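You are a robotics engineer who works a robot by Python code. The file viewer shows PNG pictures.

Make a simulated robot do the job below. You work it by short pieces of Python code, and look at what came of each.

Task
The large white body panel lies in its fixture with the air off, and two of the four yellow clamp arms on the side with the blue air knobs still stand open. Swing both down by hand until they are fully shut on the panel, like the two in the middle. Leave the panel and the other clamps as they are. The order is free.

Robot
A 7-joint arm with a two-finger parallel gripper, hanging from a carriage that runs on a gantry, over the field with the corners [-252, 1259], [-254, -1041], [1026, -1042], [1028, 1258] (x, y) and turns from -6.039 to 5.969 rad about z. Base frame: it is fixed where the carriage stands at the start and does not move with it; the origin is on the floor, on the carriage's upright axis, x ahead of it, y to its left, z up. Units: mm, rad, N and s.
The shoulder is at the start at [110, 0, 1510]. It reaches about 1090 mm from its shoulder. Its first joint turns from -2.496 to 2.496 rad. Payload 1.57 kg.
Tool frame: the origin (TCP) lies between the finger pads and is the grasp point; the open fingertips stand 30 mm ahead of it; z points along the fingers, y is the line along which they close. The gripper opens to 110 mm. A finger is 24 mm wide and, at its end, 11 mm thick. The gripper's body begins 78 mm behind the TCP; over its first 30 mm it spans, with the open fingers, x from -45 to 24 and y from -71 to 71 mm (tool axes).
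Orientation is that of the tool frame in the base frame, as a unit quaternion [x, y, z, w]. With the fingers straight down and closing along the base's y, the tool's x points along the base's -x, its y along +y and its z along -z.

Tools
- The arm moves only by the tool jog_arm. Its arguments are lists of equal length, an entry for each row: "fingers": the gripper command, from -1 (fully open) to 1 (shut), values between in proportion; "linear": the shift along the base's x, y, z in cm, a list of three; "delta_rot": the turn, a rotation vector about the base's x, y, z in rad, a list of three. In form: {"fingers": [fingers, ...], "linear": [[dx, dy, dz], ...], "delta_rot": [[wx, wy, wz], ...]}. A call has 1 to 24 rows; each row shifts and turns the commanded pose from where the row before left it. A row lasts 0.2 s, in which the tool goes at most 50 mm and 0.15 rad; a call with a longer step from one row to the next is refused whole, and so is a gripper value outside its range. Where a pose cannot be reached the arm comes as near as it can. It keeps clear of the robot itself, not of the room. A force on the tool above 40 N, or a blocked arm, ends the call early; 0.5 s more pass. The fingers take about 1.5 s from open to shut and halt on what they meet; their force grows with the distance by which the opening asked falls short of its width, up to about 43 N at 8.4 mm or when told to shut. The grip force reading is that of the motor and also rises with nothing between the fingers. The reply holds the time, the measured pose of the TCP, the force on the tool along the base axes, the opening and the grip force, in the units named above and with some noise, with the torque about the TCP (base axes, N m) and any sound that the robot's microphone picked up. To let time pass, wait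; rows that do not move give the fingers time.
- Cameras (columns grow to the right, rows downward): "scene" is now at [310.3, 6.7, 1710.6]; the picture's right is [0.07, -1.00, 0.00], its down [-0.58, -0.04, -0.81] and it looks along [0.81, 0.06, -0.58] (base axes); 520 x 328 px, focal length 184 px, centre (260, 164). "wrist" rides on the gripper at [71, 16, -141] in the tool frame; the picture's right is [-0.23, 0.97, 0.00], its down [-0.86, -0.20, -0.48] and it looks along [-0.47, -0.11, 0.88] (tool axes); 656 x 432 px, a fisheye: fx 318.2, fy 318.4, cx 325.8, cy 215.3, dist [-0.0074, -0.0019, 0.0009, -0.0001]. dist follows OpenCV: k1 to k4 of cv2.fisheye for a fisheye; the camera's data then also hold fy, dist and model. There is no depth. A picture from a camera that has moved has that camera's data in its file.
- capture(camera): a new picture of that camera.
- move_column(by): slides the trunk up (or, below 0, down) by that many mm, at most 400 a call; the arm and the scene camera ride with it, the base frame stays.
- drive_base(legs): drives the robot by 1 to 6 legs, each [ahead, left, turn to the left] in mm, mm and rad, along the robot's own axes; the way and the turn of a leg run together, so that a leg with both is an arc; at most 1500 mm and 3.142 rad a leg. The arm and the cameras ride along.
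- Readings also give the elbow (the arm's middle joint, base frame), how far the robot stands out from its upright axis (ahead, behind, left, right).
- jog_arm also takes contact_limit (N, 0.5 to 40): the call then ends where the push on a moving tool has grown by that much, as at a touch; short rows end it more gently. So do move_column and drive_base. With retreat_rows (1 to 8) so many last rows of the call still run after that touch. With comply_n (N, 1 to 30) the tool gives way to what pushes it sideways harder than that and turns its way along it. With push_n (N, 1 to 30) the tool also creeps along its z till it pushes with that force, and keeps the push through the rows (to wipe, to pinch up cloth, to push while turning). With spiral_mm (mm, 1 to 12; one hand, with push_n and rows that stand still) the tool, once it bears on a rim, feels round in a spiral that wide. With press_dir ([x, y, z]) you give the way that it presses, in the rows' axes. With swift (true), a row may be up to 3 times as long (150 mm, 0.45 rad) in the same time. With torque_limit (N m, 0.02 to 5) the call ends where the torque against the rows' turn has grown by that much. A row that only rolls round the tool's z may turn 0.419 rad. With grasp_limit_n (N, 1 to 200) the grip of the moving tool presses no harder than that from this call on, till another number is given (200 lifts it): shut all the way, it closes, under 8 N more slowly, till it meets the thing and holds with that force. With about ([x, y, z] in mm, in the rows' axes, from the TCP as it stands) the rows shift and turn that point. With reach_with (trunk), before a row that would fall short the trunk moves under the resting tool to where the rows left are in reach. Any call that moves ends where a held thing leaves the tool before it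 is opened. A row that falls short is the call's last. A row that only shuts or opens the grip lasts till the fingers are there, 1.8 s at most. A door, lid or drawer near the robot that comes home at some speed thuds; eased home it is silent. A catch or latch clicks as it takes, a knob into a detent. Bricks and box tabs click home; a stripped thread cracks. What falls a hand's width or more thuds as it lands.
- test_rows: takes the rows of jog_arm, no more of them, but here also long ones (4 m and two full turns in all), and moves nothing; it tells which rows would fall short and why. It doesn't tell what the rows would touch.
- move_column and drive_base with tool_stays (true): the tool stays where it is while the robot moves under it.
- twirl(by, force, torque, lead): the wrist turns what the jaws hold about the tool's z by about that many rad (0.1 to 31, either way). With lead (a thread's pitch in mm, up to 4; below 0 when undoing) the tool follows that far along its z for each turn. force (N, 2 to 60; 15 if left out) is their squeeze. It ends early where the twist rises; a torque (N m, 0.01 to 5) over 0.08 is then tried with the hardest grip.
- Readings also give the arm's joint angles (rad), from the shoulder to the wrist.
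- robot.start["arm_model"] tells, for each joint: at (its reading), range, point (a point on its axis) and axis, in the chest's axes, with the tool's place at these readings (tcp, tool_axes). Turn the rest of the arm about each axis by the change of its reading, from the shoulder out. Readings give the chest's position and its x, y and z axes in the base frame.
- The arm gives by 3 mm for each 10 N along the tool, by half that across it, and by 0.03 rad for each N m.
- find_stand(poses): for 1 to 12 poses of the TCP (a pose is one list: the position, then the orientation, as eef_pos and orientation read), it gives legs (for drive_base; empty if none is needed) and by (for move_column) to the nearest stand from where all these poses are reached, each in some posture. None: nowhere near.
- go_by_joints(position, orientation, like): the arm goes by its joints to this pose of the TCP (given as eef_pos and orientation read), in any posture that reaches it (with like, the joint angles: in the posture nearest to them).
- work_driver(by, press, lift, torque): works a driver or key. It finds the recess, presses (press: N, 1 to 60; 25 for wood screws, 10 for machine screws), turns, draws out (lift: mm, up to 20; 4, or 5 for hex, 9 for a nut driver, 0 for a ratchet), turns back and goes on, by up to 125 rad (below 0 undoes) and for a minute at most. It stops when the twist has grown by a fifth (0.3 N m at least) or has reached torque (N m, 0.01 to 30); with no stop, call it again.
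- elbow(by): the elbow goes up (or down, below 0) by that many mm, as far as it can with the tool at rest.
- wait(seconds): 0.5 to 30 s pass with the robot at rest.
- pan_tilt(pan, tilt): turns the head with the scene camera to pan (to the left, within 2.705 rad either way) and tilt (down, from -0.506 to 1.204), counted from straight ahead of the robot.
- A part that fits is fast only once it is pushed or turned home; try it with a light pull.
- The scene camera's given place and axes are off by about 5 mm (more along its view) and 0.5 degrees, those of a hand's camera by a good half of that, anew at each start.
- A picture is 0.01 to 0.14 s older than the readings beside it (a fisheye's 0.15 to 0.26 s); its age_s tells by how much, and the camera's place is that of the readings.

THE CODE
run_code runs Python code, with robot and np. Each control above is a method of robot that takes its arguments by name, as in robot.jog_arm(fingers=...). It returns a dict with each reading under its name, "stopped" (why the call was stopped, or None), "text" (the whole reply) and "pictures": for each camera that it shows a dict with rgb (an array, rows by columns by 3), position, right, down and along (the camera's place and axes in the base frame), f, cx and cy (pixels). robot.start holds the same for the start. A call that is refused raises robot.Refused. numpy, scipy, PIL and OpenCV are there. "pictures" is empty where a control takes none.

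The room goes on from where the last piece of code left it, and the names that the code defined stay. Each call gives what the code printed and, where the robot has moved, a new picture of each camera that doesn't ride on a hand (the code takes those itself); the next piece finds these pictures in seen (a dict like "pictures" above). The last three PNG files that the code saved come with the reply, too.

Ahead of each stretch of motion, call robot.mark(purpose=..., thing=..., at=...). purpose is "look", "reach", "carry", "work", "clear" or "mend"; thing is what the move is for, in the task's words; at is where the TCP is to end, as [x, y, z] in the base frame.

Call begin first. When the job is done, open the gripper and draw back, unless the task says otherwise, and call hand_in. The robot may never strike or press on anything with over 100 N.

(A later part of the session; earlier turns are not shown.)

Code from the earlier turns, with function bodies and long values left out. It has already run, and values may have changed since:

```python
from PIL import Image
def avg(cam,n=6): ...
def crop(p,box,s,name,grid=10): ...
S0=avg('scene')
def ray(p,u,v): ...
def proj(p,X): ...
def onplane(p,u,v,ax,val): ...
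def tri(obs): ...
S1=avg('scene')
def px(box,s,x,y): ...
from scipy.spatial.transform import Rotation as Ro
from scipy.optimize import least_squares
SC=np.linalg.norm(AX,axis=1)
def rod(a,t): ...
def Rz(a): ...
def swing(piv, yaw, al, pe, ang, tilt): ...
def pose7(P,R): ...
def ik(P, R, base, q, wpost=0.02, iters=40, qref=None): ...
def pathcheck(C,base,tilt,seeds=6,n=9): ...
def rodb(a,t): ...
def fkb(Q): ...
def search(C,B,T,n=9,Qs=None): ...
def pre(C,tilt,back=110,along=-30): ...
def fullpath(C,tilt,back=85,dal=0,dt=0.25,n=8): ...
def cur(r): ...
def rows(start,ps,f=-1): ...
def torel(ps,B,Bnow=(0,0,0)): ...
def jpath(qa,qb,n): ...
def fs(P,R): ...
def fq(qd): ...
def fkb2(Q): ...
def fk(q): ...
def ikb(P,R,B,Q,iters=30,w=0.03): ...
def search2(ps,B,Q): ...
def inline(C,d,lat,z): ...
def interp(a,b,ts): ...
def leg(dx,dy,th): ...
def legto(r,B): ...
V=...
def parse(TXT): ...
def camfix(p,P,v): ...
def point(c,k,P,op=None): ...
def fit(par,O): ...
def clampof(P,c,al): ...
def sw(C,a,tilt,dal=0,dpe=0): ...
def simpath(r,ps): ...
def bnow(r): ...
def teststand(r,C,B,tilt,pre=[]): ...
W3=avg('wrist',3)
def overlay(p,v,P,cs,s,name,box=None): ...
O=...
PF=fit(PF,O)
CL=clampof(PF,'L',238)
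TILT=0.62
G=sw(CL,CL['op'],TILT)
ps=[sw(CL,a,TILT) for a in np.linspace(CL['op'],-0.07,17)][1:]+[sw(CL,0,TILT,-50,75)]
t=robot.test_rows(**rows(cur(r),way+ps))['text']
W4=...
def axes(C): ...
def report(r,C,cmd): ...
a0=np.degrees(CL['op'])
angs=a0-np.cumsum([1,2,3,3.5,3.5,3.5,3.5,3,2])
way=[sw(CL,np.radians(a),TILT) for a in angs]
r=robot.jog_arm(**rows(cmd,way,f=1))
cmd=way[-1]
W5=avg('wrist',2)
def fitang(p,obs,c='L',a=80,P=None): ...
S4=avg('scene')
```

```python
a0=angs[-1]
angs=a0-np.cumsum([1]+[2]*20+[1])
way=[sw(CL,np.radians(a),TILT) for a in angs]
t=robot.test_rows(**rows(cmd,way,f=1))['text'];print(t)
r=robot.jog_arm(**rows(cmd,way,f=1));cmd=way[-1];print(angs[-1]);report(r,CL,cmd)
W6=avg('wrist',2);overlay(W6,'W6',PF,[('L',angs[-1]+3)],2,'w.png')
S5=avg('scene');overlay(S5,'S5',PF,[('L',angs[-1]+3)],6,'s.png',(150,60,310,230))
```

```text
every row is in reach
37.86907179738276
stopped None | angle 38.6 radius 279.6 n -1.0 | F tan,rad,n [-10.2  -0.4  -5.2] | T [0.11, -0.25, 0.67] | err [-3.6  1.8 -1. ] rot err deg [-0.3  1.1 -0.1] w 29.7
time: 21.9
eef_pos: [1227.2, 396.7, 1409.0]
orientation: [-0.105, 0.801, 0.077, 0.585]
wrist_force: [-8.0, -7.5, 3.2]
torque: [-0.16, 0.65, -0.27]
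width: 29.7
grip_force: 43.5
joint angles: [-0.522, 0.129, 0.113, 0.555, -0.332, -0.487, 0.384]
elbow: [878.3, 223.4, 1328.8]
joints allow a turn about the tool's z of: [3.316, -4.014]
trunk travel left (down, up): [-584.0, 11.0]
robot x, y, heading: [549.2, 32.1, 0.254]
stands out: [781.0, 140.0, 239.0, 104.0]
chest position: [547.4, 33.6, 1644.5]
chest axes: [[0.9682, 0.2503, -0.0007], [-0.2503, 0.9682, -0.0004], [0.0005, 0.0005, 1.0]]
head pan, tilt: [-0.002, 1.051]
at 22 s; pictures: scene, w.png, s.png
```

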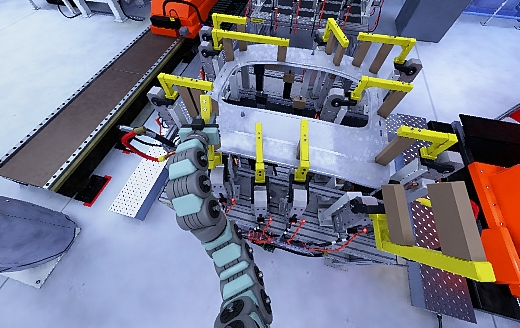

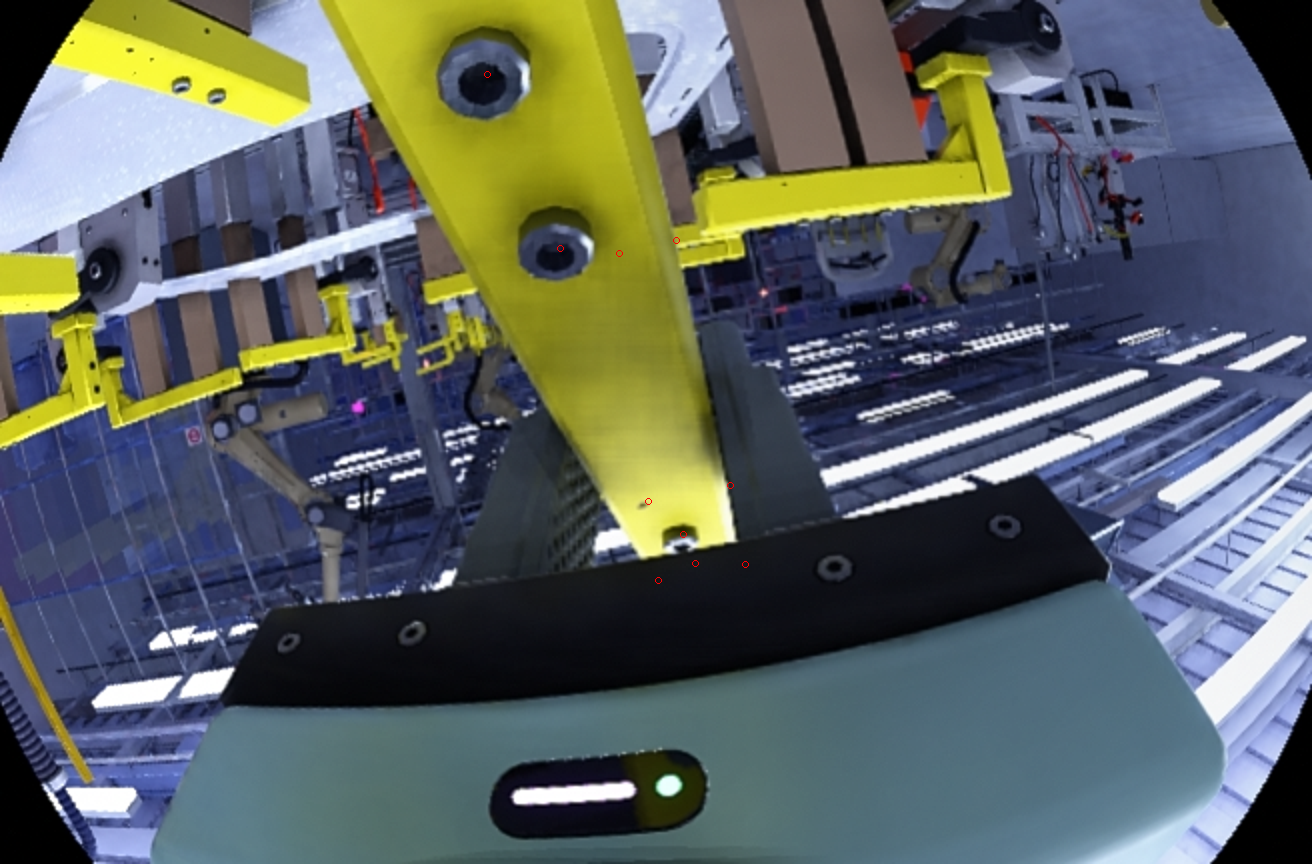

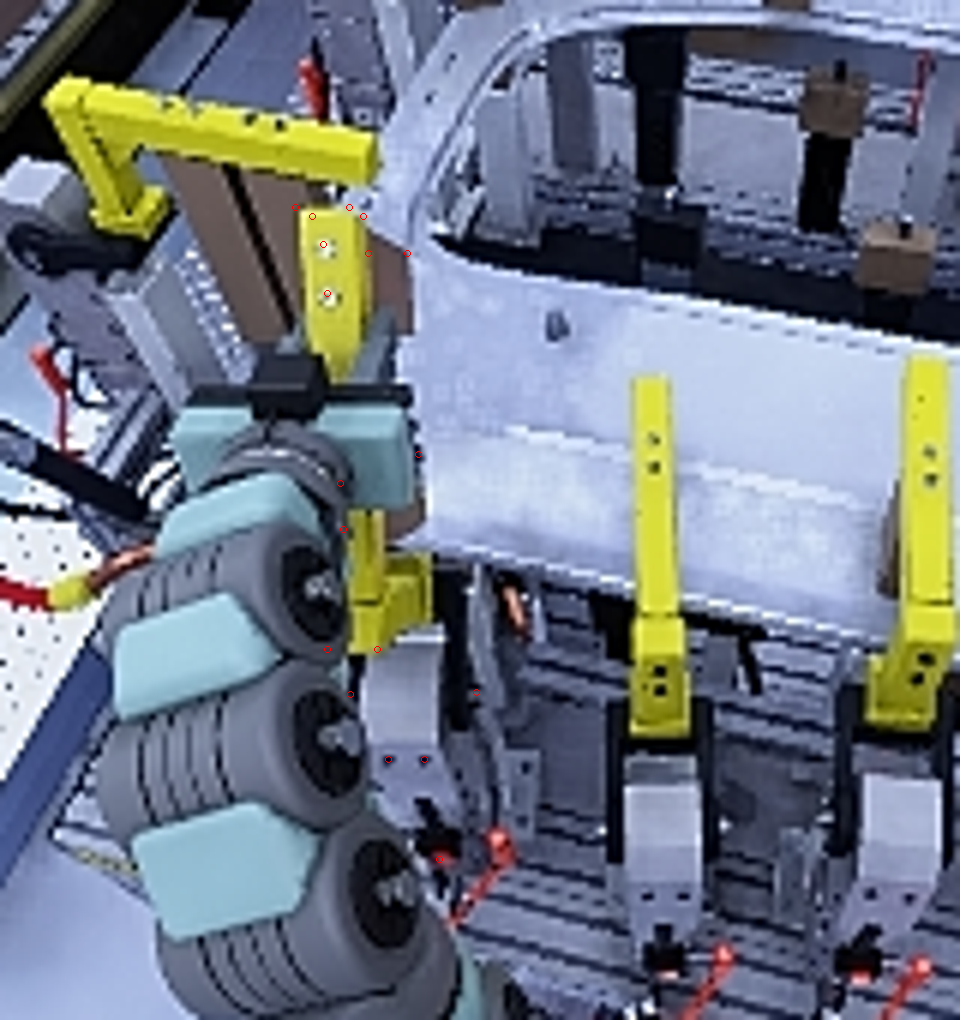

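```python
print(fitang(W6,{'b4':(484,75),'b3':(555,244),'b2':(680,540)},a=40))
a0=angs[-1]
angs=a0-np.cumsum([1]+[2]*16+[1.5,1])
nL=axes(CL)[1];p0=CL['piv'].copy()
way=[]
for i,a in enumerate(angs):
    CL['piv']=p0-nL*2.0*(i+1)/len(angs);way.append(sw(CL,np.radians(a),TILT))
t=robot.test_rows(**rows(cmd,way+[sw(CL,np.radians(-7),TILT)],f=1))['text'];print(t)
r=robot.jog_arm(**rows(cmd,way,f=1));cmd=way[-1];print(angs[-1]);report(r,CL,cmd)
W7=avg('wrist',2);overlay(W7,'W7',PF,[('L',angs[-1]+3)],2,'w.png')
S6=avg('scene');overlay(S6,'S6',PF,[('L',angs[-1]+3)],6,'s.png',(150,60,310,230))
```

```text
(array([41. , -0.4, -0.2]), array([-1.1, -1.2,  0.7,  1.9,  0.9, -1.7]))
every row is in reach
2.369071797382759
stopped None | angle 2.9 radius 280.7 n -0.2 | F tan,rad,n [-7.   3.   3.7] | T [0.27, -0.21, 0.47] | err [-2.5  2.8 -0.2] rot err deg [-0.1  0.2 -0.1] w 29.7
time: 26.2
eef_pos: [1358.6, 430.9, 1303.5]
orientation: [-0.123, 0.938, 0.042, 0.32]
wrist_force: [-2.3, 3.2, 7.5]
torque: [-0.15, 0.45, -0.34]
width: 29.7
grip_force: 43.0
joint angles: [-0.368, 0.358, 0.054, 0.26, -0.12, -0.494, 0.253]
elbow: [1015.5, 285.8, 1444.1]
joints allow a turn about the tool's z of: [2.618, -3.142]
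trunk travel left (down, up): [-584.0, 11.0]
robot x, y, heading: [549.1, 32.1, 0.254]
stands out: [913.0, 140.0, 238.0, 100.0]
chest position: [548.3, 35.1, 1645.0]
chest axes: [[0.9681, 0.2506, 0.0005], [-0.2506, 0.9681, 0.0005], [-0.0003, -0.0006, 1.0]]
head pan, tilt: [-0.002, 1.051]
at 26 s; pictures: scene, w.png, s.png
```

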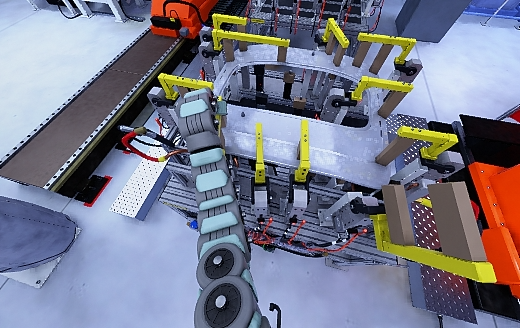

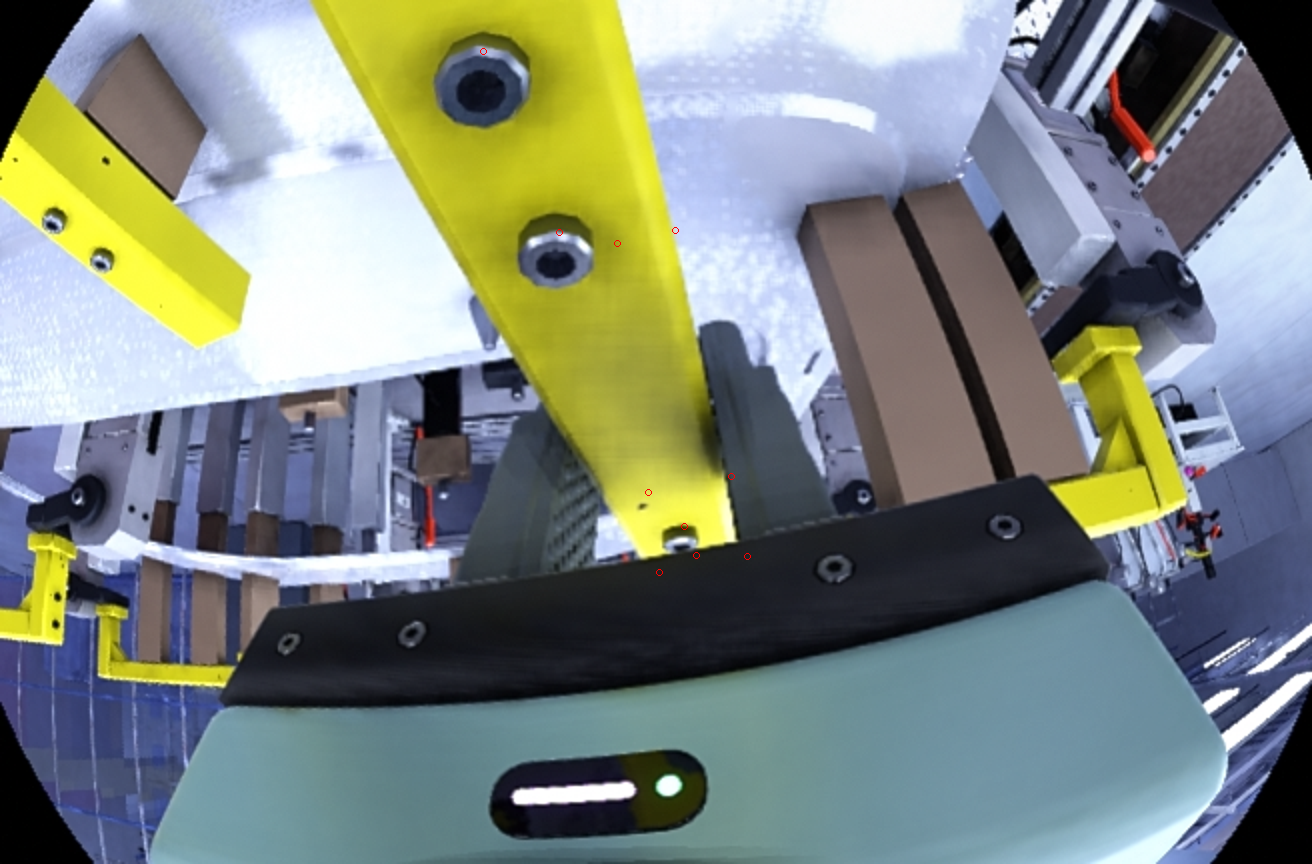

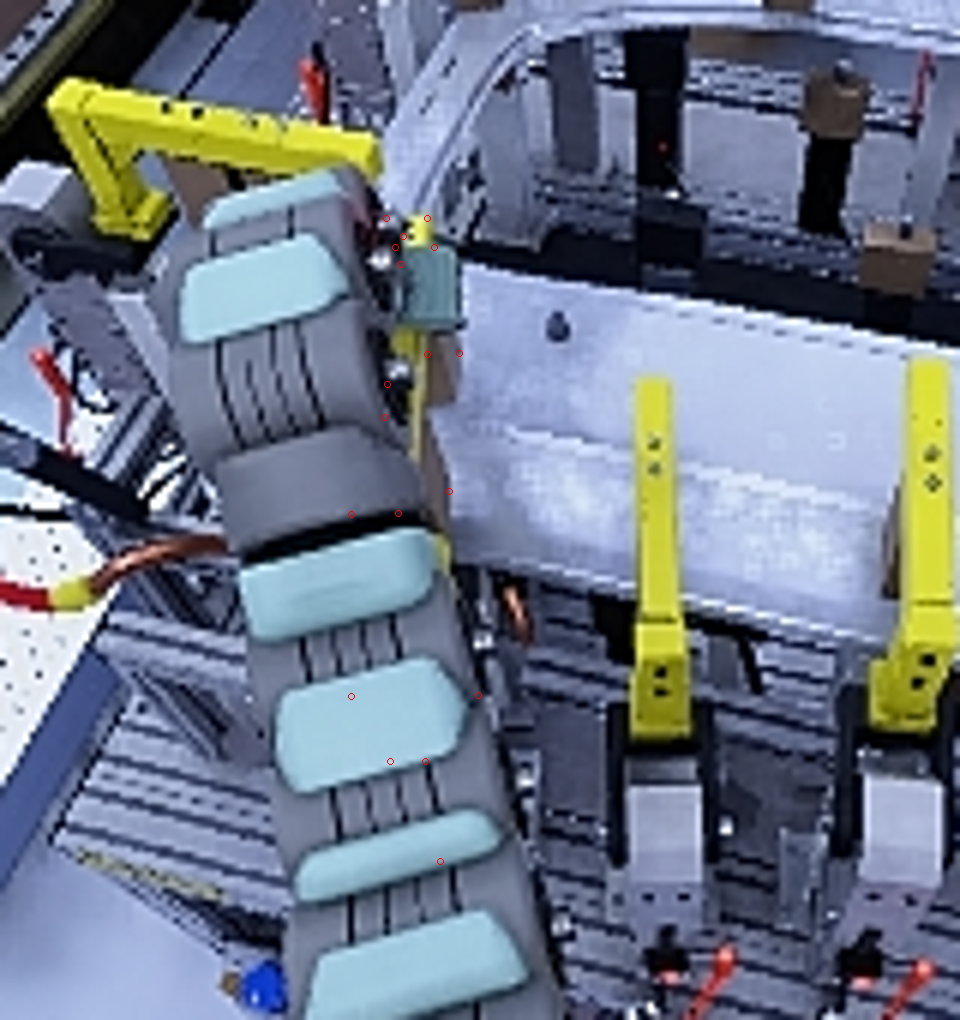

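```python
print(fitang(W7,{'b4':(482,82),'b3':(555,251),'b2':(680,540)},a=5))
a0=angs[-1]
angs=a0-np.cumsum([1]*4+[0.6]*8)
CL['piv']=CL['piv']+nL*0.6
way=[sw(CL,np.radians(a),TILT,dal=1) for a in angs]
r=robot.jog_arm(**rows(cmd,way,f=1),contact_limit=18);print(angs[-1]);report(r,CL,way[-1])
W8=avg('wrist',2);overlay(W8,'W8',PF,[('L',0)],2,'w.png')
S7=avg('scene');overlay(S7,'S7',PF,[('L',0)],6,'s.png',(150,60,310,230))
```

```text
(array([ 5.4, -1. ,  2.8]), array([-1.6, -1.4,  1.1,  2.4,  1.5, -2.4]))
-6.430928202617238
stopped stopped in row 7: the force on the tool changed by as much as was asked; the commanded pose now lies on the row's line, as far along as the tool got | angle -3.9 radius 282.9 n -0.8 | F tan,rad,n [30.2 14.   2.4] | T [-0.03, 0.01, 0.31] | err [-12.8   4.4  -0.8] rot err deg [ 0.9 -3.2 -0.2] w 29.7
time: 28.1
eef_pos: [1376.8, 435.8, 1275.9]
orientation: [-0.124, 0.952, 0.036, 0.277]
wrist_force: [24.7, 9.1, -20.5]
torque: [-0.09, 0.3, 0.03]
width: 29.7
grip_force: 43.0
joint angles: [-0.353, 0.417, 0.049, 0.155, -0.11, -0.443, 0.257]
elbow: [1042.1, 295.7, 1478.6]
joints allow a turn about the tool's z of: [2.793, -3.491]
trunk travel left (down, up): [-584.0, 11.0]
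robot x, y, heading: [549.2, 32.1, 0.254]
stands out: [928.0, 140.0, 238.0, 100.0]
chest position: [548.7, 34.8, 1644.8]
chest axes: [[0.9681, 0.2505, 0.0008], [-0.2505, 0.9681, 0.0], [-0.0008, -0.0002, 1.0]]
head pan, tilt: [-0.002, 1.051]
stopped in row 7: the force on the tool changed by as much as was asked; the commanded pose now lies on the row's line, as far along as the tool got
at 28 s; pictures: scene, w.png, s.png
```

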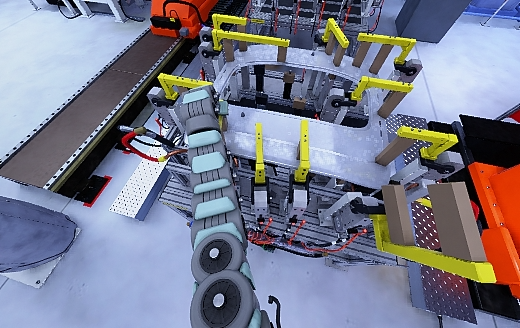

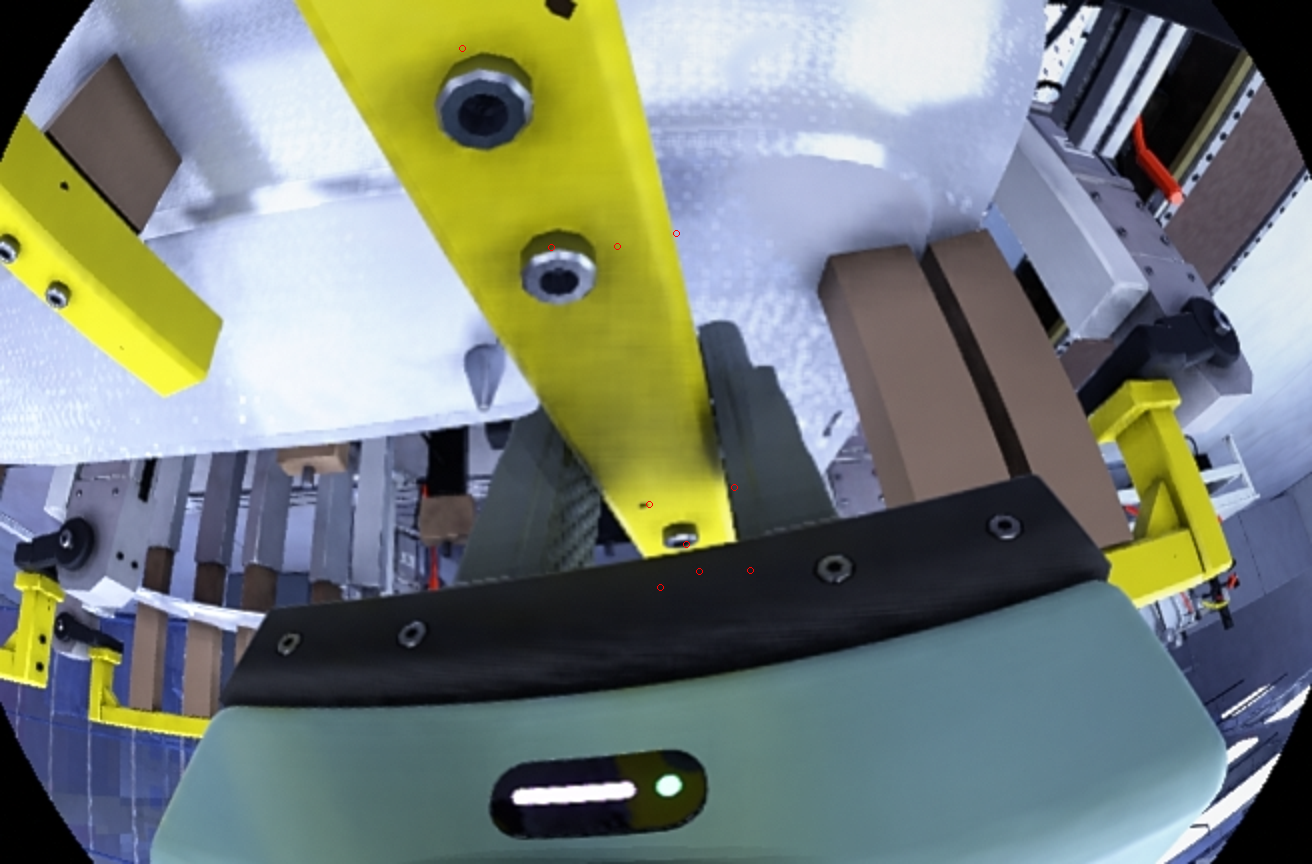

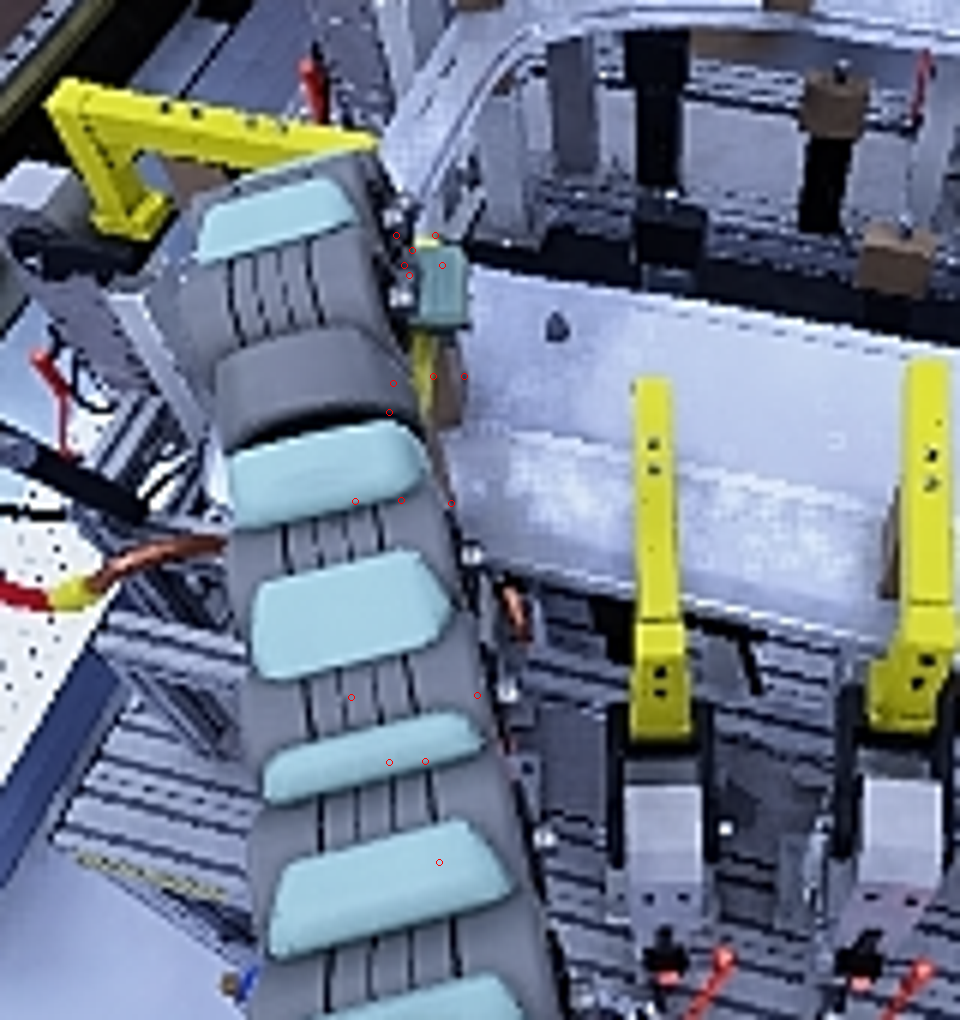

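```python
print(fitang(W8,{'b4':(483,101),'b3':(558,267),'b2':(680,537)},a=0))
F=np.array(r['wrist_force']);print(cur(r)[0])
s_,n_,z_=axes(CL);d=cur(r)[0]-CL['piv'];er=d/np.linalg.norm(d);et=np.cross(n_,er)
step=et*12+er*3
r=robot.jog_arm(fingers=[1]*6,linear=[[float(v) for v in step/40]]*4+[[0,0,0]]*2,delta_rot=[[0,0,0]]*6)
report(r,CL,way[-1])
W9=avg('wrist',2);overlay(W9,'W9',PF,[('L',0)],2,'w.png')
```

```text
(array([-1.6, -0.9,  3.1]), array([-1.7, -1.1,  1.1,  2.2,  1.9, -2.4]))
[1376.8  435.8 1275.9]
stopped None | angle -3.9 radius 282.9 n -0.8 | F tan,rad,n [-5.6 -3.1 -0.2] | T [0.04, -0.07, 0.16] | err [-12.9   4.5  -0.8] rot err deg [ 0.9 -3.4 -0.2] w 29.7
time: 29.4
eef_pos: [1376.8, 435.8, 1276.0]
orientation: [-0.124, 0.952, 0.036, 0.278]
wrist_force: [-5.1, -1.6, 3.6]
mean force: [-5.78, -2.45, 4.59]
torque: [-0.08, 0.14, -0.07]
width: 29.7
grip_force: 43.2
joint angles: [-0.351, 0.419, 0.049, 0.154, -0.112, -0.44, 0.258]
elbow: [1043.5, 295.3, 1481.5]
joints allow a turn about the tool's z of: [2.793, -3.491]
trunk travel left (down, up): [-584.0, 11.0]
robot x, y, heading: [548.9, 32.0, 0.254]
stands out: [929.0, 140.0, 238.0, 100.0]
chest position: [546.8, 32.8, 1645.6]
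chest axes: [[0.9681, 0.2506, -0.0003], [-0.2506, 0.9681, 0.0], [0.0002, 0.0001, 1.0]]
head pan, tilt: [-0.002, 1.051]
at 29 s; pictures: scene, w.png
```

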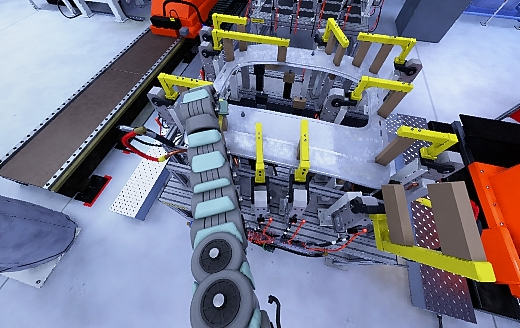

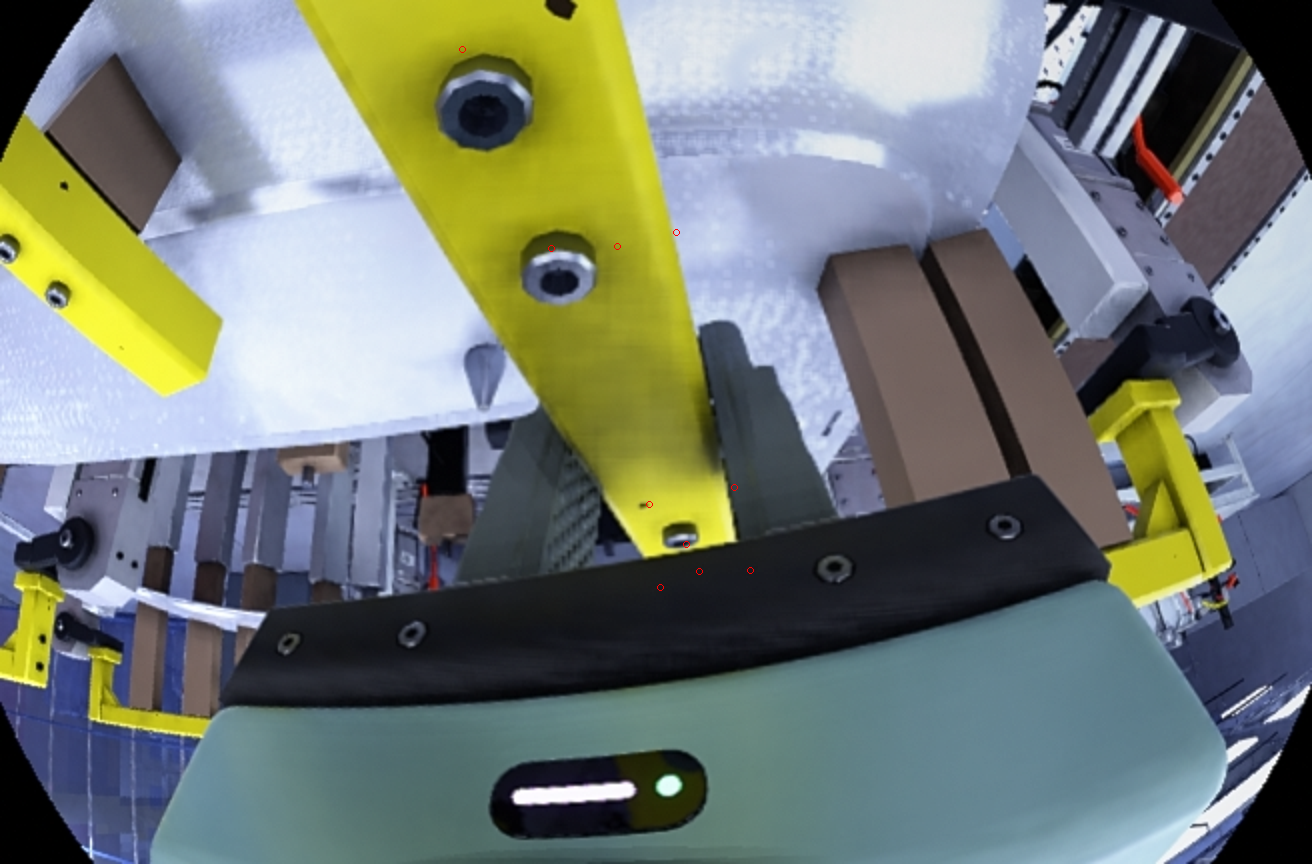

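```python
r=robot.jog_arm(fingers=[1]*4,linear=[[float(v) for v in et*0.25]]*2+[[0,0,0]]*2,delta_rot=[[0,0,0]]*4)
report(r,CL,way[-1])
W10=avg('wrist',2);print(np.abs(W10['rgb'].astype(int)-W9['rgb']).mean())
Image.fromarray(W10['rgb']).resize((1312,864),Image.BICUBIC).save('w.png')
```

```text
stopped None | angle -3.9 radius 282.9 n -0.8 | F tan,rad,n [-20.4  -5.5  -2.4] | T [-0.0, 0.04, 0.49] | err [-12.8   4.4  -0.8] rot err deg [ 0.9 -3.4 -0.2] w 29.7
time: 30.3
eef_pos: [1376.8, 435.8, 1275.9]
orientation: [-0.124, 0.952, 0.036, 0.278]
wrist_force: [-13.1, -6.0, 15.6]
mean force: [-14.45, -7.02, 14.95]
torque: [-0.09, 0.48, 0.02]
width: 29.7
grip_force: 42.7
joint angles: [-0.351, 0.417, 0.049, 0.154, -0.112, -0.44, 0.258]
elbow: [1042.4, 294.7, 1481.3]
joints allow a turn about the tool's z of: [2.793, -3.491]
trunk travel left (down, up): [-584.0, 11.0]
robot x, y, heading: [548.9, 32.0, 0.254]
stands out: [929.0, 140.0, 238.0, 100.0]
chest position: [546.9, 32.9, 1645.6]
chest axes: [[0.9681, 0.2506, -0.0002], [-0.2506, 0.9681, 0.0], [0.0002, 0.0, 1.0]]
head pan, tilt: [-0.002, 1.051]
7.518109191508581
at 30 s; pictures: scene, w.png
```

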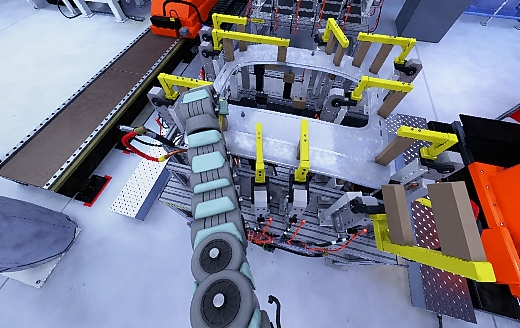

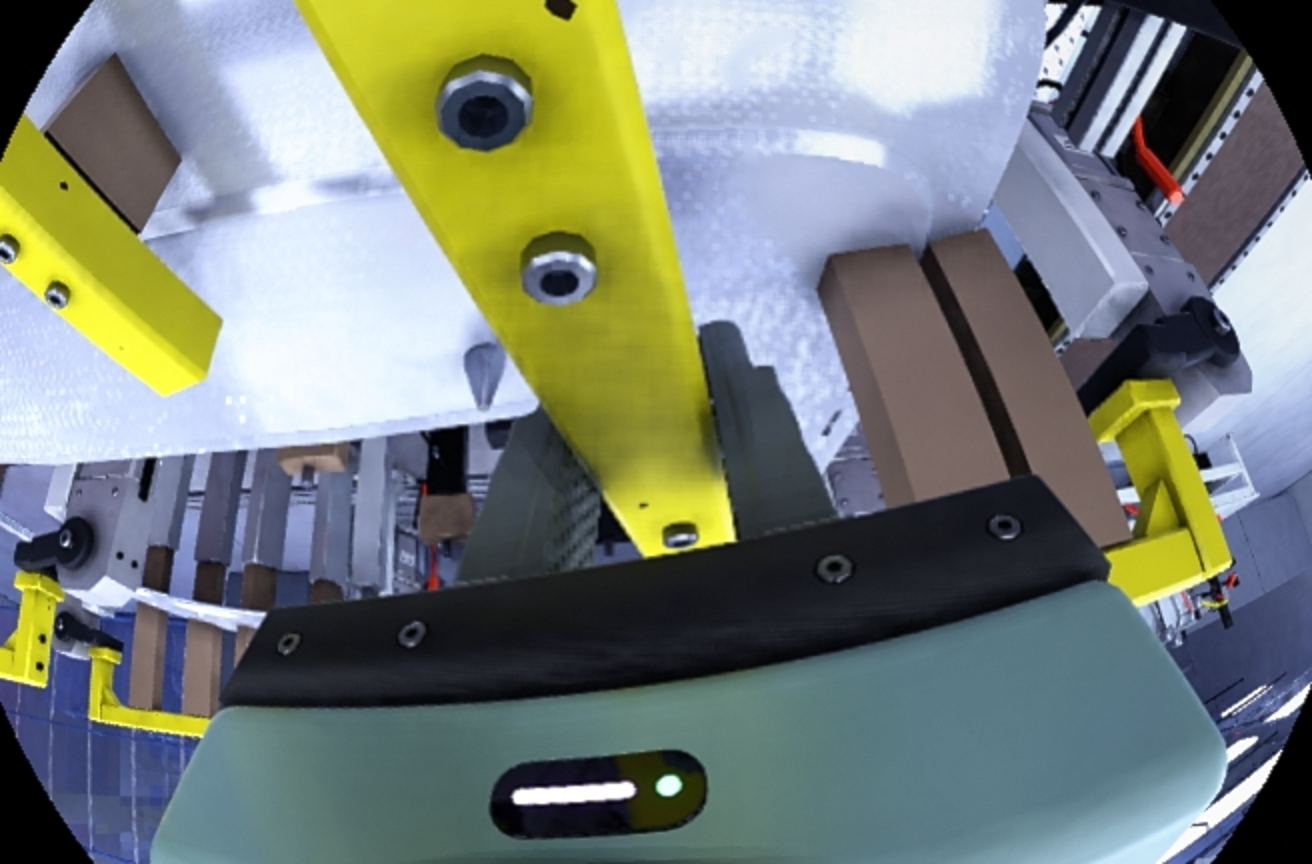

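```python
CR=clampof(PF,'R',238);print(CR)
now=cur(r);b=bnow(r)
up=(now[0]-now[1][:,2]*75+np.array([0,0,15.]),now[1])
def ready(C,back,pitch_less): return sw(C,C['op'],TILT-pitch_less,dal=-back*0.1,dpe=back)
for lat in (150,180,210,-180):
  for d in (630,660):
    B=np.array(inline(CR,d,lat,1645))
    rd=ready(CR,110,0.3)
    ps=[rd]+[sw(CR,a,TILT) for a in np.linspace(CR['op'],-0.12,15)]+[sw(CR,0,TILT,-50,75)]
    rel=torel(ps,B,b)
    mid=interp(up,rel[0],[0.5])[0];mid=(mid[0]+[0,0,40],mid[1])
    t=robot.test_rows(**rows(now,[up,mid]+rel))['text']
    print(lat,d,B[:2],rel[0][0],t[:150])
```

```text
{'piv': array([1132.1, -227.9, 1190.2]), 'yaw': np.float64(0.25078637193398773), 'al': 238, 'pe': np.float64(130.26174615680503), 'op': np.float64(1.8419288879178133)}
150 630 [ 484.6 -239. ] [ 912.5  -28.  1344.6] would fall short: row 2, 3, 4, 5, 6, 7, 8, 9, 10, 11, 12 (row 2: joint 4 at its end (1 is at the shoulder); short by 109.0 mm and 0.279 rad; another p
150 660 [ 455.5 -246.4] [ 941.5  -20.5 1344.6] would fall short: row 2, 3, 4, 5, 6, 7, 8, 9, 10, 11 (row 2: joint 4 at its end (1 is at the shoulder); short by 94.0 mm and 0.244 rad; another postur
180 630 [ 477.2 -209.9] [ 920.   -57.  1344.6] would fall short: row 2, 3, 4, 5, 6, 7, 8, 9, 10, 11, 12 (row 2: joint 4 at its end (1 is at the shoulder); short by 112.0 mm and 0.279 rad; another p
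180 660 [ 448.1 -217.4] [ 949.   -49.5 1344.6] would fall short: row 2, 3, 4, 5, 6, 7, 8, 9, 10, 11 (row 2: joint 4 at its end (1 is at the shoulder); short by 98.0 mm and 0.244 rad; another postur
210 630 [ 469.7 -180.8] [ 927.5  -86.1 1344.6] would fall short: row 2, 3, 4, 5, 6, 7, 8, 9, 10, 11, 12 (row 2: joint 4 at its end (1 is at the shoulder); short by 116.0 mm and 0.279 rad; another p
210 660 [ 440.6 -188.3] [ 956.6  -78.6 1344.6] would fall short: row 2, 3, 4, 5, 6, 7, 8, 9, 10, 18 (row 2: joint 4 at its end (1 is at the shoulder); short by 102.0 mm and 0.262 rad; another postu
-180 630 [ 566.5 -558.6] [ 829.6  291.4 1344.6] would fall short: row 2, 3 (row 2: joint 4 at its end (1 is at the shoulder); short by 30.0 mm and 0.087 rad; another posture of the arm reaches the l
-180 660 [ 537.4 -566.1] [ 858.7  299.  1344.6] would fall short: row 2, 3 (row 2: joint 4 at its end (1 is at the shoulder); short by 8.0 mm and 0.017 rad; another posture of the arm reaches the la
at 30 s; pictures: scene
```

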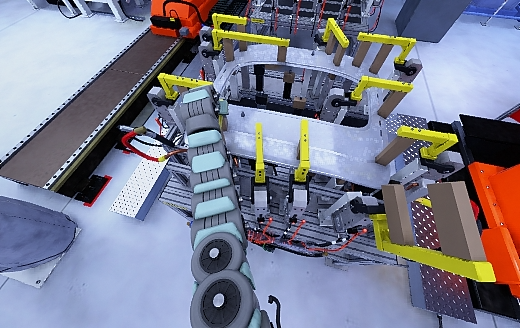

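```python
print(tri([(S0,470,50),(S1,447,90)]))
BR=np.array(inline(CR,645,-185,1645))
rd=ready(CR,105,0.3)
psR=[rd]+[sw(CR,a,TILT) for a in np.linspace(CR['op'],-0.12,12)]+[sw(CR,0,TILT,-50,75)]
rel=torel(psR,BR,b);print(rd[0],rel[0][0])
from scipy.interpolate import CubicSpline
def pitchR(C,pitch):
    s,n,z=axes(C);return rod(n,-pitch)@np.column_stack([-s,n,-z])
def pitchof(R,C): s,n,z=axes(C);return np.arctan2(R[:,2]@s,-R[2,2])
def spl(keys,n,ease=True):
    P=np.array([k[0] for k in keys]);RV=np.array([Ro.from_matrix(k[1]@keys[0][1].T).as_rotvec() for k in keys])
    u=np.r_[0,np.cumsum(np.linalg.norm(np.diff(P,axis=0),axis=1)/50+np.linalg.norm(np.diff(RV,axis=0),axis=1)/0.3)]
    w=np.ones(n)
    if ease:w[[0,-1]]=0.45;w[[1,-2]]=0.8
    t=np.cumsum(w)/w.sum()*u[-1];cp=CubicSpline(u,P,bc_type='natural');cr=CubicSpline(u,RV,bc_type='natural')
    return [(cp(x),Ro.from_rotvec(cr(x)).as_matrix()@keys[0][1]) for x in t]
s_,n_,z_=axes(CL)
def lp(s,z,pitch,n=0): return (CL['piv']+s*s_+n*n_+np.array([0,0,z-CL['piv'][2]]),pitchR(CL,np.radians(pitch)))
print(np.degrees(pitchof(now[1],CL)),(now[0]-CL['piv'])@s_,np.degrees(pitchof(rel[0][1],CL)),(rel[0][0]-CL['piv'])@s_)
for keys in ([lp(200,1350,38),lp(60,1390,66),lp(-130,1375,98)],[lp(200,1350,40),lp(60,1385,72),lp(-130,1365,104)]):
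    way=spl([now]+keys+[rel[0]],10,False)
    print(robot.test_rows(**rows(now,way+rel[1:]))['text'])
    for (q,e,W),p_ in zip(simpath(r,way),way): print(np.round(np.degrees(q*SC)).astype(int),round(e,1),np.round(W[[6,9,11,13]].ravel()).astype(int),p_[0],p_[0]+p_[1]@[95,16,-141])
```

```text
(array([ 1636.7, -1104.4,  1626.5]), [array([-0.1, -0. ]), array([0.2, 0. ])])
[ 853.5 -299.3 1346.4] [ 847.4  301.2 1346.4]
32.55409738964239 251.6788163567181 123.87060725506994 -294.4624290883221
every row is in reach
[-24  60  10  70  -4 -95  14] 0.0 [ 849  190 1439 1012  284 1458 1091  336 1539 1203  390 1525] [1336.8  425.7 1338.3] [1177.9  399.5 1394.9]
[ -26   48   14   98   -4 -105   16] 0.0 [ 820  170 1400  975  265 1427 1024  313 1531 1134  371 1542] [1291.   413.7 1376. ] [1126.1  385.7 1410.2]
[ -28   33   16  121   -7 -104   20] 0.0 [ 779  137 1362  924  237 1377  951  288 1488 1054  350 1521] [1239.4  399.8 1389.2] [1071.1  370.9 1390.5]
[-31  17  22 137 -13 -96  28] 0.0 [ 734   89 1337  869  196 1329  883  259 1436  977  329 1479] [1184.8  384.8 1389.8] [1019.7  356.9 1356.4]
[-36   2  25 146 -24 -87  36] 0.0 [ 694   42 1328  814  155 1290  822  234 1387  910  310 1436] [1129.7  369.5 1387.3] [ 973.2  343.8 1323.9]
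[-44 -11  23 148 -43 -77  46] 0.0 [ 664    0 1331  758  120 1259  766  213 1343  849  294 1393] [1074.2  354.3 1382.9] [ 929.8  331.9 1294.4]
[-56 -21  26 145 -63 -78  62] 0.0 [ 666  -41 1344  732   78 1243  722  187 1302  795  279 1350] [1018.2  339.7 1376.4] [ 888.9  321.5 1266.3]
[-74 -29  28 137 -81 -91  76] 0.0 [ 699  -63 1358  731   50 1231  691  164 1261  745  268 1306] [ 961.6  326.2 1367.8] [ 850.6  313.  1238.7]
[ -95  -31   19  125  -99 -103   82] 0.0 [ 729  -56 1358  724   42 1211  662  150 1215  700  259 1260] [ 904.6  313.5 1357.5] [ 814.9  306.3 1212.4]
[-102  -27    3  111 -120 -104   89] 0.0 [ 713  -46 1347  682   32 1188  625  142 1172  660  253 1217] [ 847.4  301.2 1346.4] [ 781.4  300.6 1189. ]
every row is in reach
[-24  59  10  71  -5 -94  14] 0.0 [ 847  189 1435 1010  282 1452 1089  336 1533 1201  389 1520] [1339.1  426.3 1335.5] [1179.   399.8 1388.6]
[ -26   47   13   98   -5 -101   16] 0.0 [ 817  168 1396  971  264 1418 1023  314 1520 1133  371 1533] [1296.2  415.1 1372.7] [1130.2  386.8 1400.8]
[-28  32  16 120  -9 -98  20] 0.0 [ 774  134 1358  920  235 1367  953  289 1475 1056  350 1508] [1247.6  402.1 1385.8] [1079.4  373.2 1378.7]
[-32  16  20 133 -16 -88  28] 0.0 [ 728   87 1334  863  194 1316  887  262 1418  983  330 1461] [1195.6  387.8 1385.3] [1032.9  360.5 1341.2]
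[-37   1  23 139 -30 -76  39] 0.0 [ 689   40 1327  808  152 1276  829  237 1365  919  313 1412] [1142.3  372.9 1380.7] [ 991.   348.7 1305.3]
[-44 -11  24 140 -49 -69  54] 0.0 [ 665   -2 1332  762  112 1249  778  214 1319  863  297 1366] [1087.7  357.8 1374.7] [ 950.9  337.5 1274.5]
[-55 -20  24 137 -70 -71  70] 0.0 [ 662  -37 1342  731   76 1231  734  191 1279  810  283 1324] [1031.   342.9 1367.8] [ 910.3  326.9 1248. ]
[-71 -27  21 130 -89 -81  81] 0.0 [ 681  -58 1350  715   50 1218  696  171 1242  759  272 1286] [ 971.7  328.6 1360.7] [ 868.2  317.4 1225.3]
[ -89  -29   13  122 -106  -94   86] 0.0 [ 705  -59 1352  702   37 1203  660  154 1206  708  261 1250] [ 910.1  314.8 1353.5] [ 824.9  308.8 1205.7]
[-101  -27    3  111 -121 -104   89] 0.0 [ 713  -46 1347  681   32 1188  624  142 1172  660  253 1217] [ 847.4  301.2 1346.4] [ 781.4  300.6 1189. ]
at 30 s; pictures: scene
```

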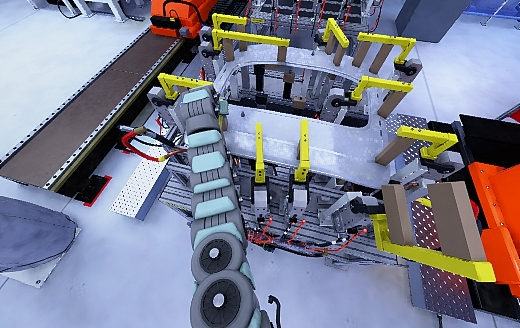

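```python
way=spl([now]+keys+[rel[0]],19)
rw=rows(now,way,f=np.linspace(-0.3,-1,19))
rw['fingers']=[1,-0.2]+rw['fingers'];rw['linear']=[[float(v) for v in -et*0.65-er*0.1],[0,0,0]]+rw['linear'];rw['delta_rot']=[[0,0,0]]*2+rw['delta_rot']
print(np.linalg.norm(rw['linear'],axis=1).max(),np.linalg.norm(rw['delta_rot'],axis=1).max())
t=robot.test_rows(**rw)['text'];print(t)
if t.startswith('every'):
    robot.mark(purpose="clear",thing="left yellow clamp arm",at=[float(v) for v in rel[0][0]])
    r=robot.jog_arm(**rw);print(r['text'])
    S8=avg('scene');overlay(S8,'S8',PF,[('L',-1)],7,'s.png',(170,70,330,220))
```

```text
3.7420678363864512 0.12741869103768869
every row is in reach
time: 35.6
eef_pos: [845.9, 302.4, 1346.9]
orientation: [-0.064, 0.464, 0.113, 0.876]
wrist_force: [-0.5, -0.3, 0.6]
torque: [-0.01, -0.02, 0.04]
width: 109.9
grip_force: 0.2
joint angles: [-1.707, -0.159, -0.007, 0.482, -2.169, -0.578, 1.592]
elbow: [665.3, 26.8, 1186.5]
joints allow a turn about the tool's z of: [1.571, -5.061]
trunk travel left (down, up): [-584.0, 11.0]
robot x, y, heading: [549.0, 32.0, 0.254]
stands out: [388.0, 140.0, 256.0, 191.0]
chest position: [547.9, 32.8, 1646.9]
chest axes: [[0.9681, 0.2506, 0.0], [-0.2506, 0.9681, 0.0], [0.0, 0.0, 1.0]]
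head pan, tilt: [-0.002, 1.051]
at 36 s; pictures: scene, s.png
```

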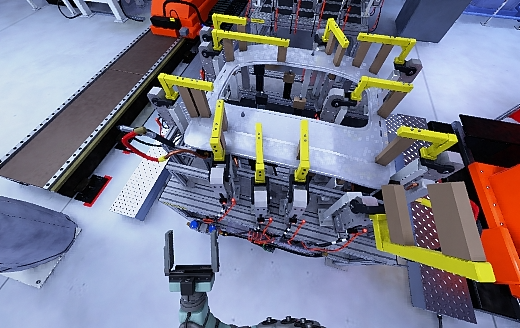

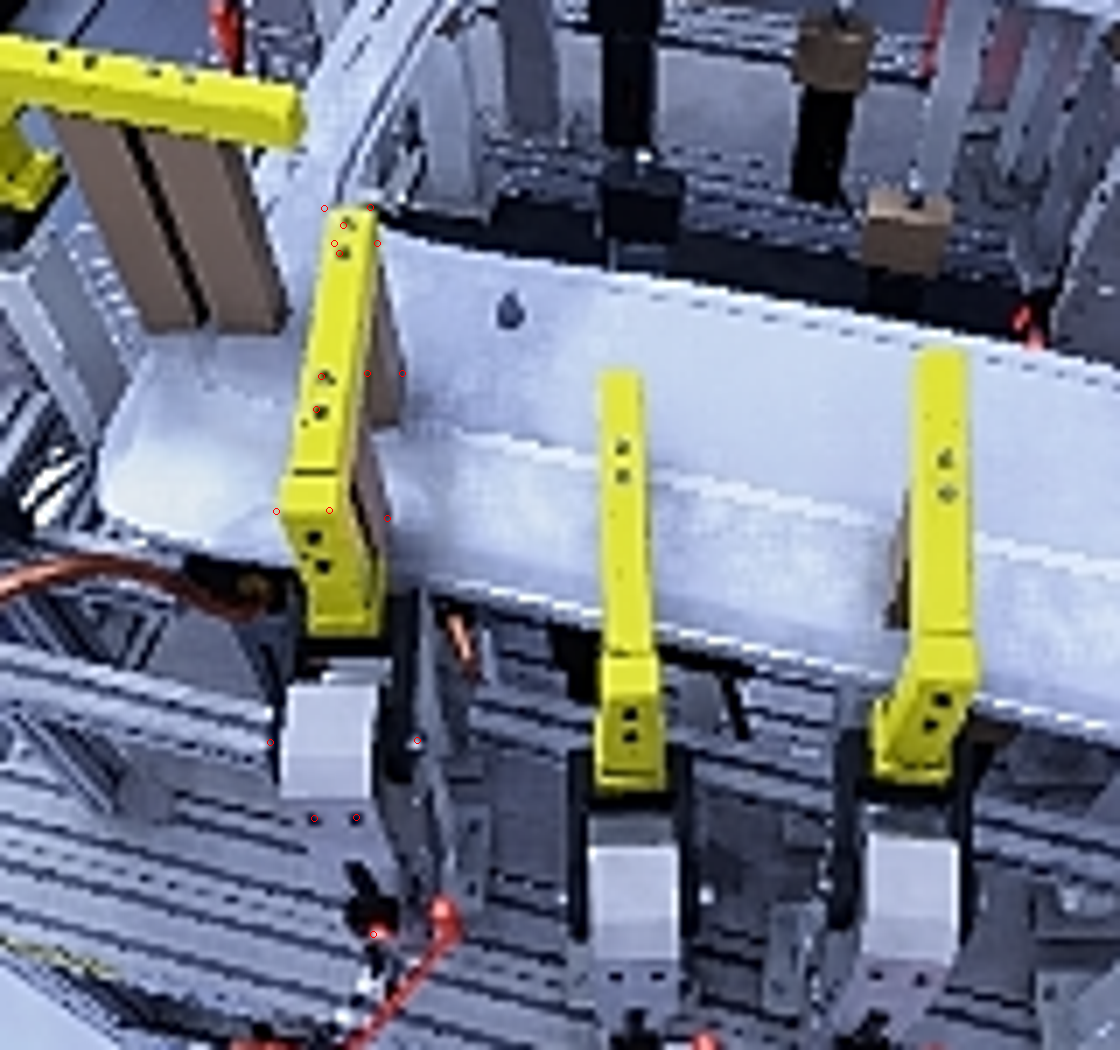

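```python
b=bnow(r);d=Rz(-b[2])[:2,:2]@(BR[:2]-b[:2]);print(d)
robot.mark(purpose="reach",thing="right open yellow clamp arm",at=[float(v) for v in rd[0]])
r=robot.drive_base(legs=[[float(d[0]),float(d[1]),0.]]);print(r['text'])
S9=avg('scene');W11=avg('wrist',3)
overlay(W11,'W9',PF,[('R',None)],2,'w.png');overlay(S9,'S9',PF,[('L',-1),('R',None)],5,'s.png',(40,70,300,290))
```

```text
[-145.9 -581.6]
time: 39.0
eef_pos: [847.5, -278.3, 1345.9]
orientation: [-0.067, 0.465, 0.118, 0.875]
wrist_force: [-0.6, -0.1, -0.4]
torque: [0.01, 0.0, 0.03]
width: 109.9
grip_force: 0.1
joint angles: [-1.707, -0.159, -0.007, 0.482, -2.169, -0.578, 1.59]
elbow: [667.0, -554.5, 1186.4]
trunk travel left (down, up): [-584.0, 11.0]
robot x, y, heading: [551.7, -549.8, 0.265]
stands out: [388.0, 140.0, 256.0, 191.0]
chest position: [553.3, -550.7, 1645.7]
chest axes: [[0.9647, 0.2633, 0.0], [-0.2633, 0.9647, 0.0], [0.0, 0.0, 1.0]]
head pan, tilt: [-0.002, 1.051]
at 39 s; pictures: scene, w.png, s.png
```

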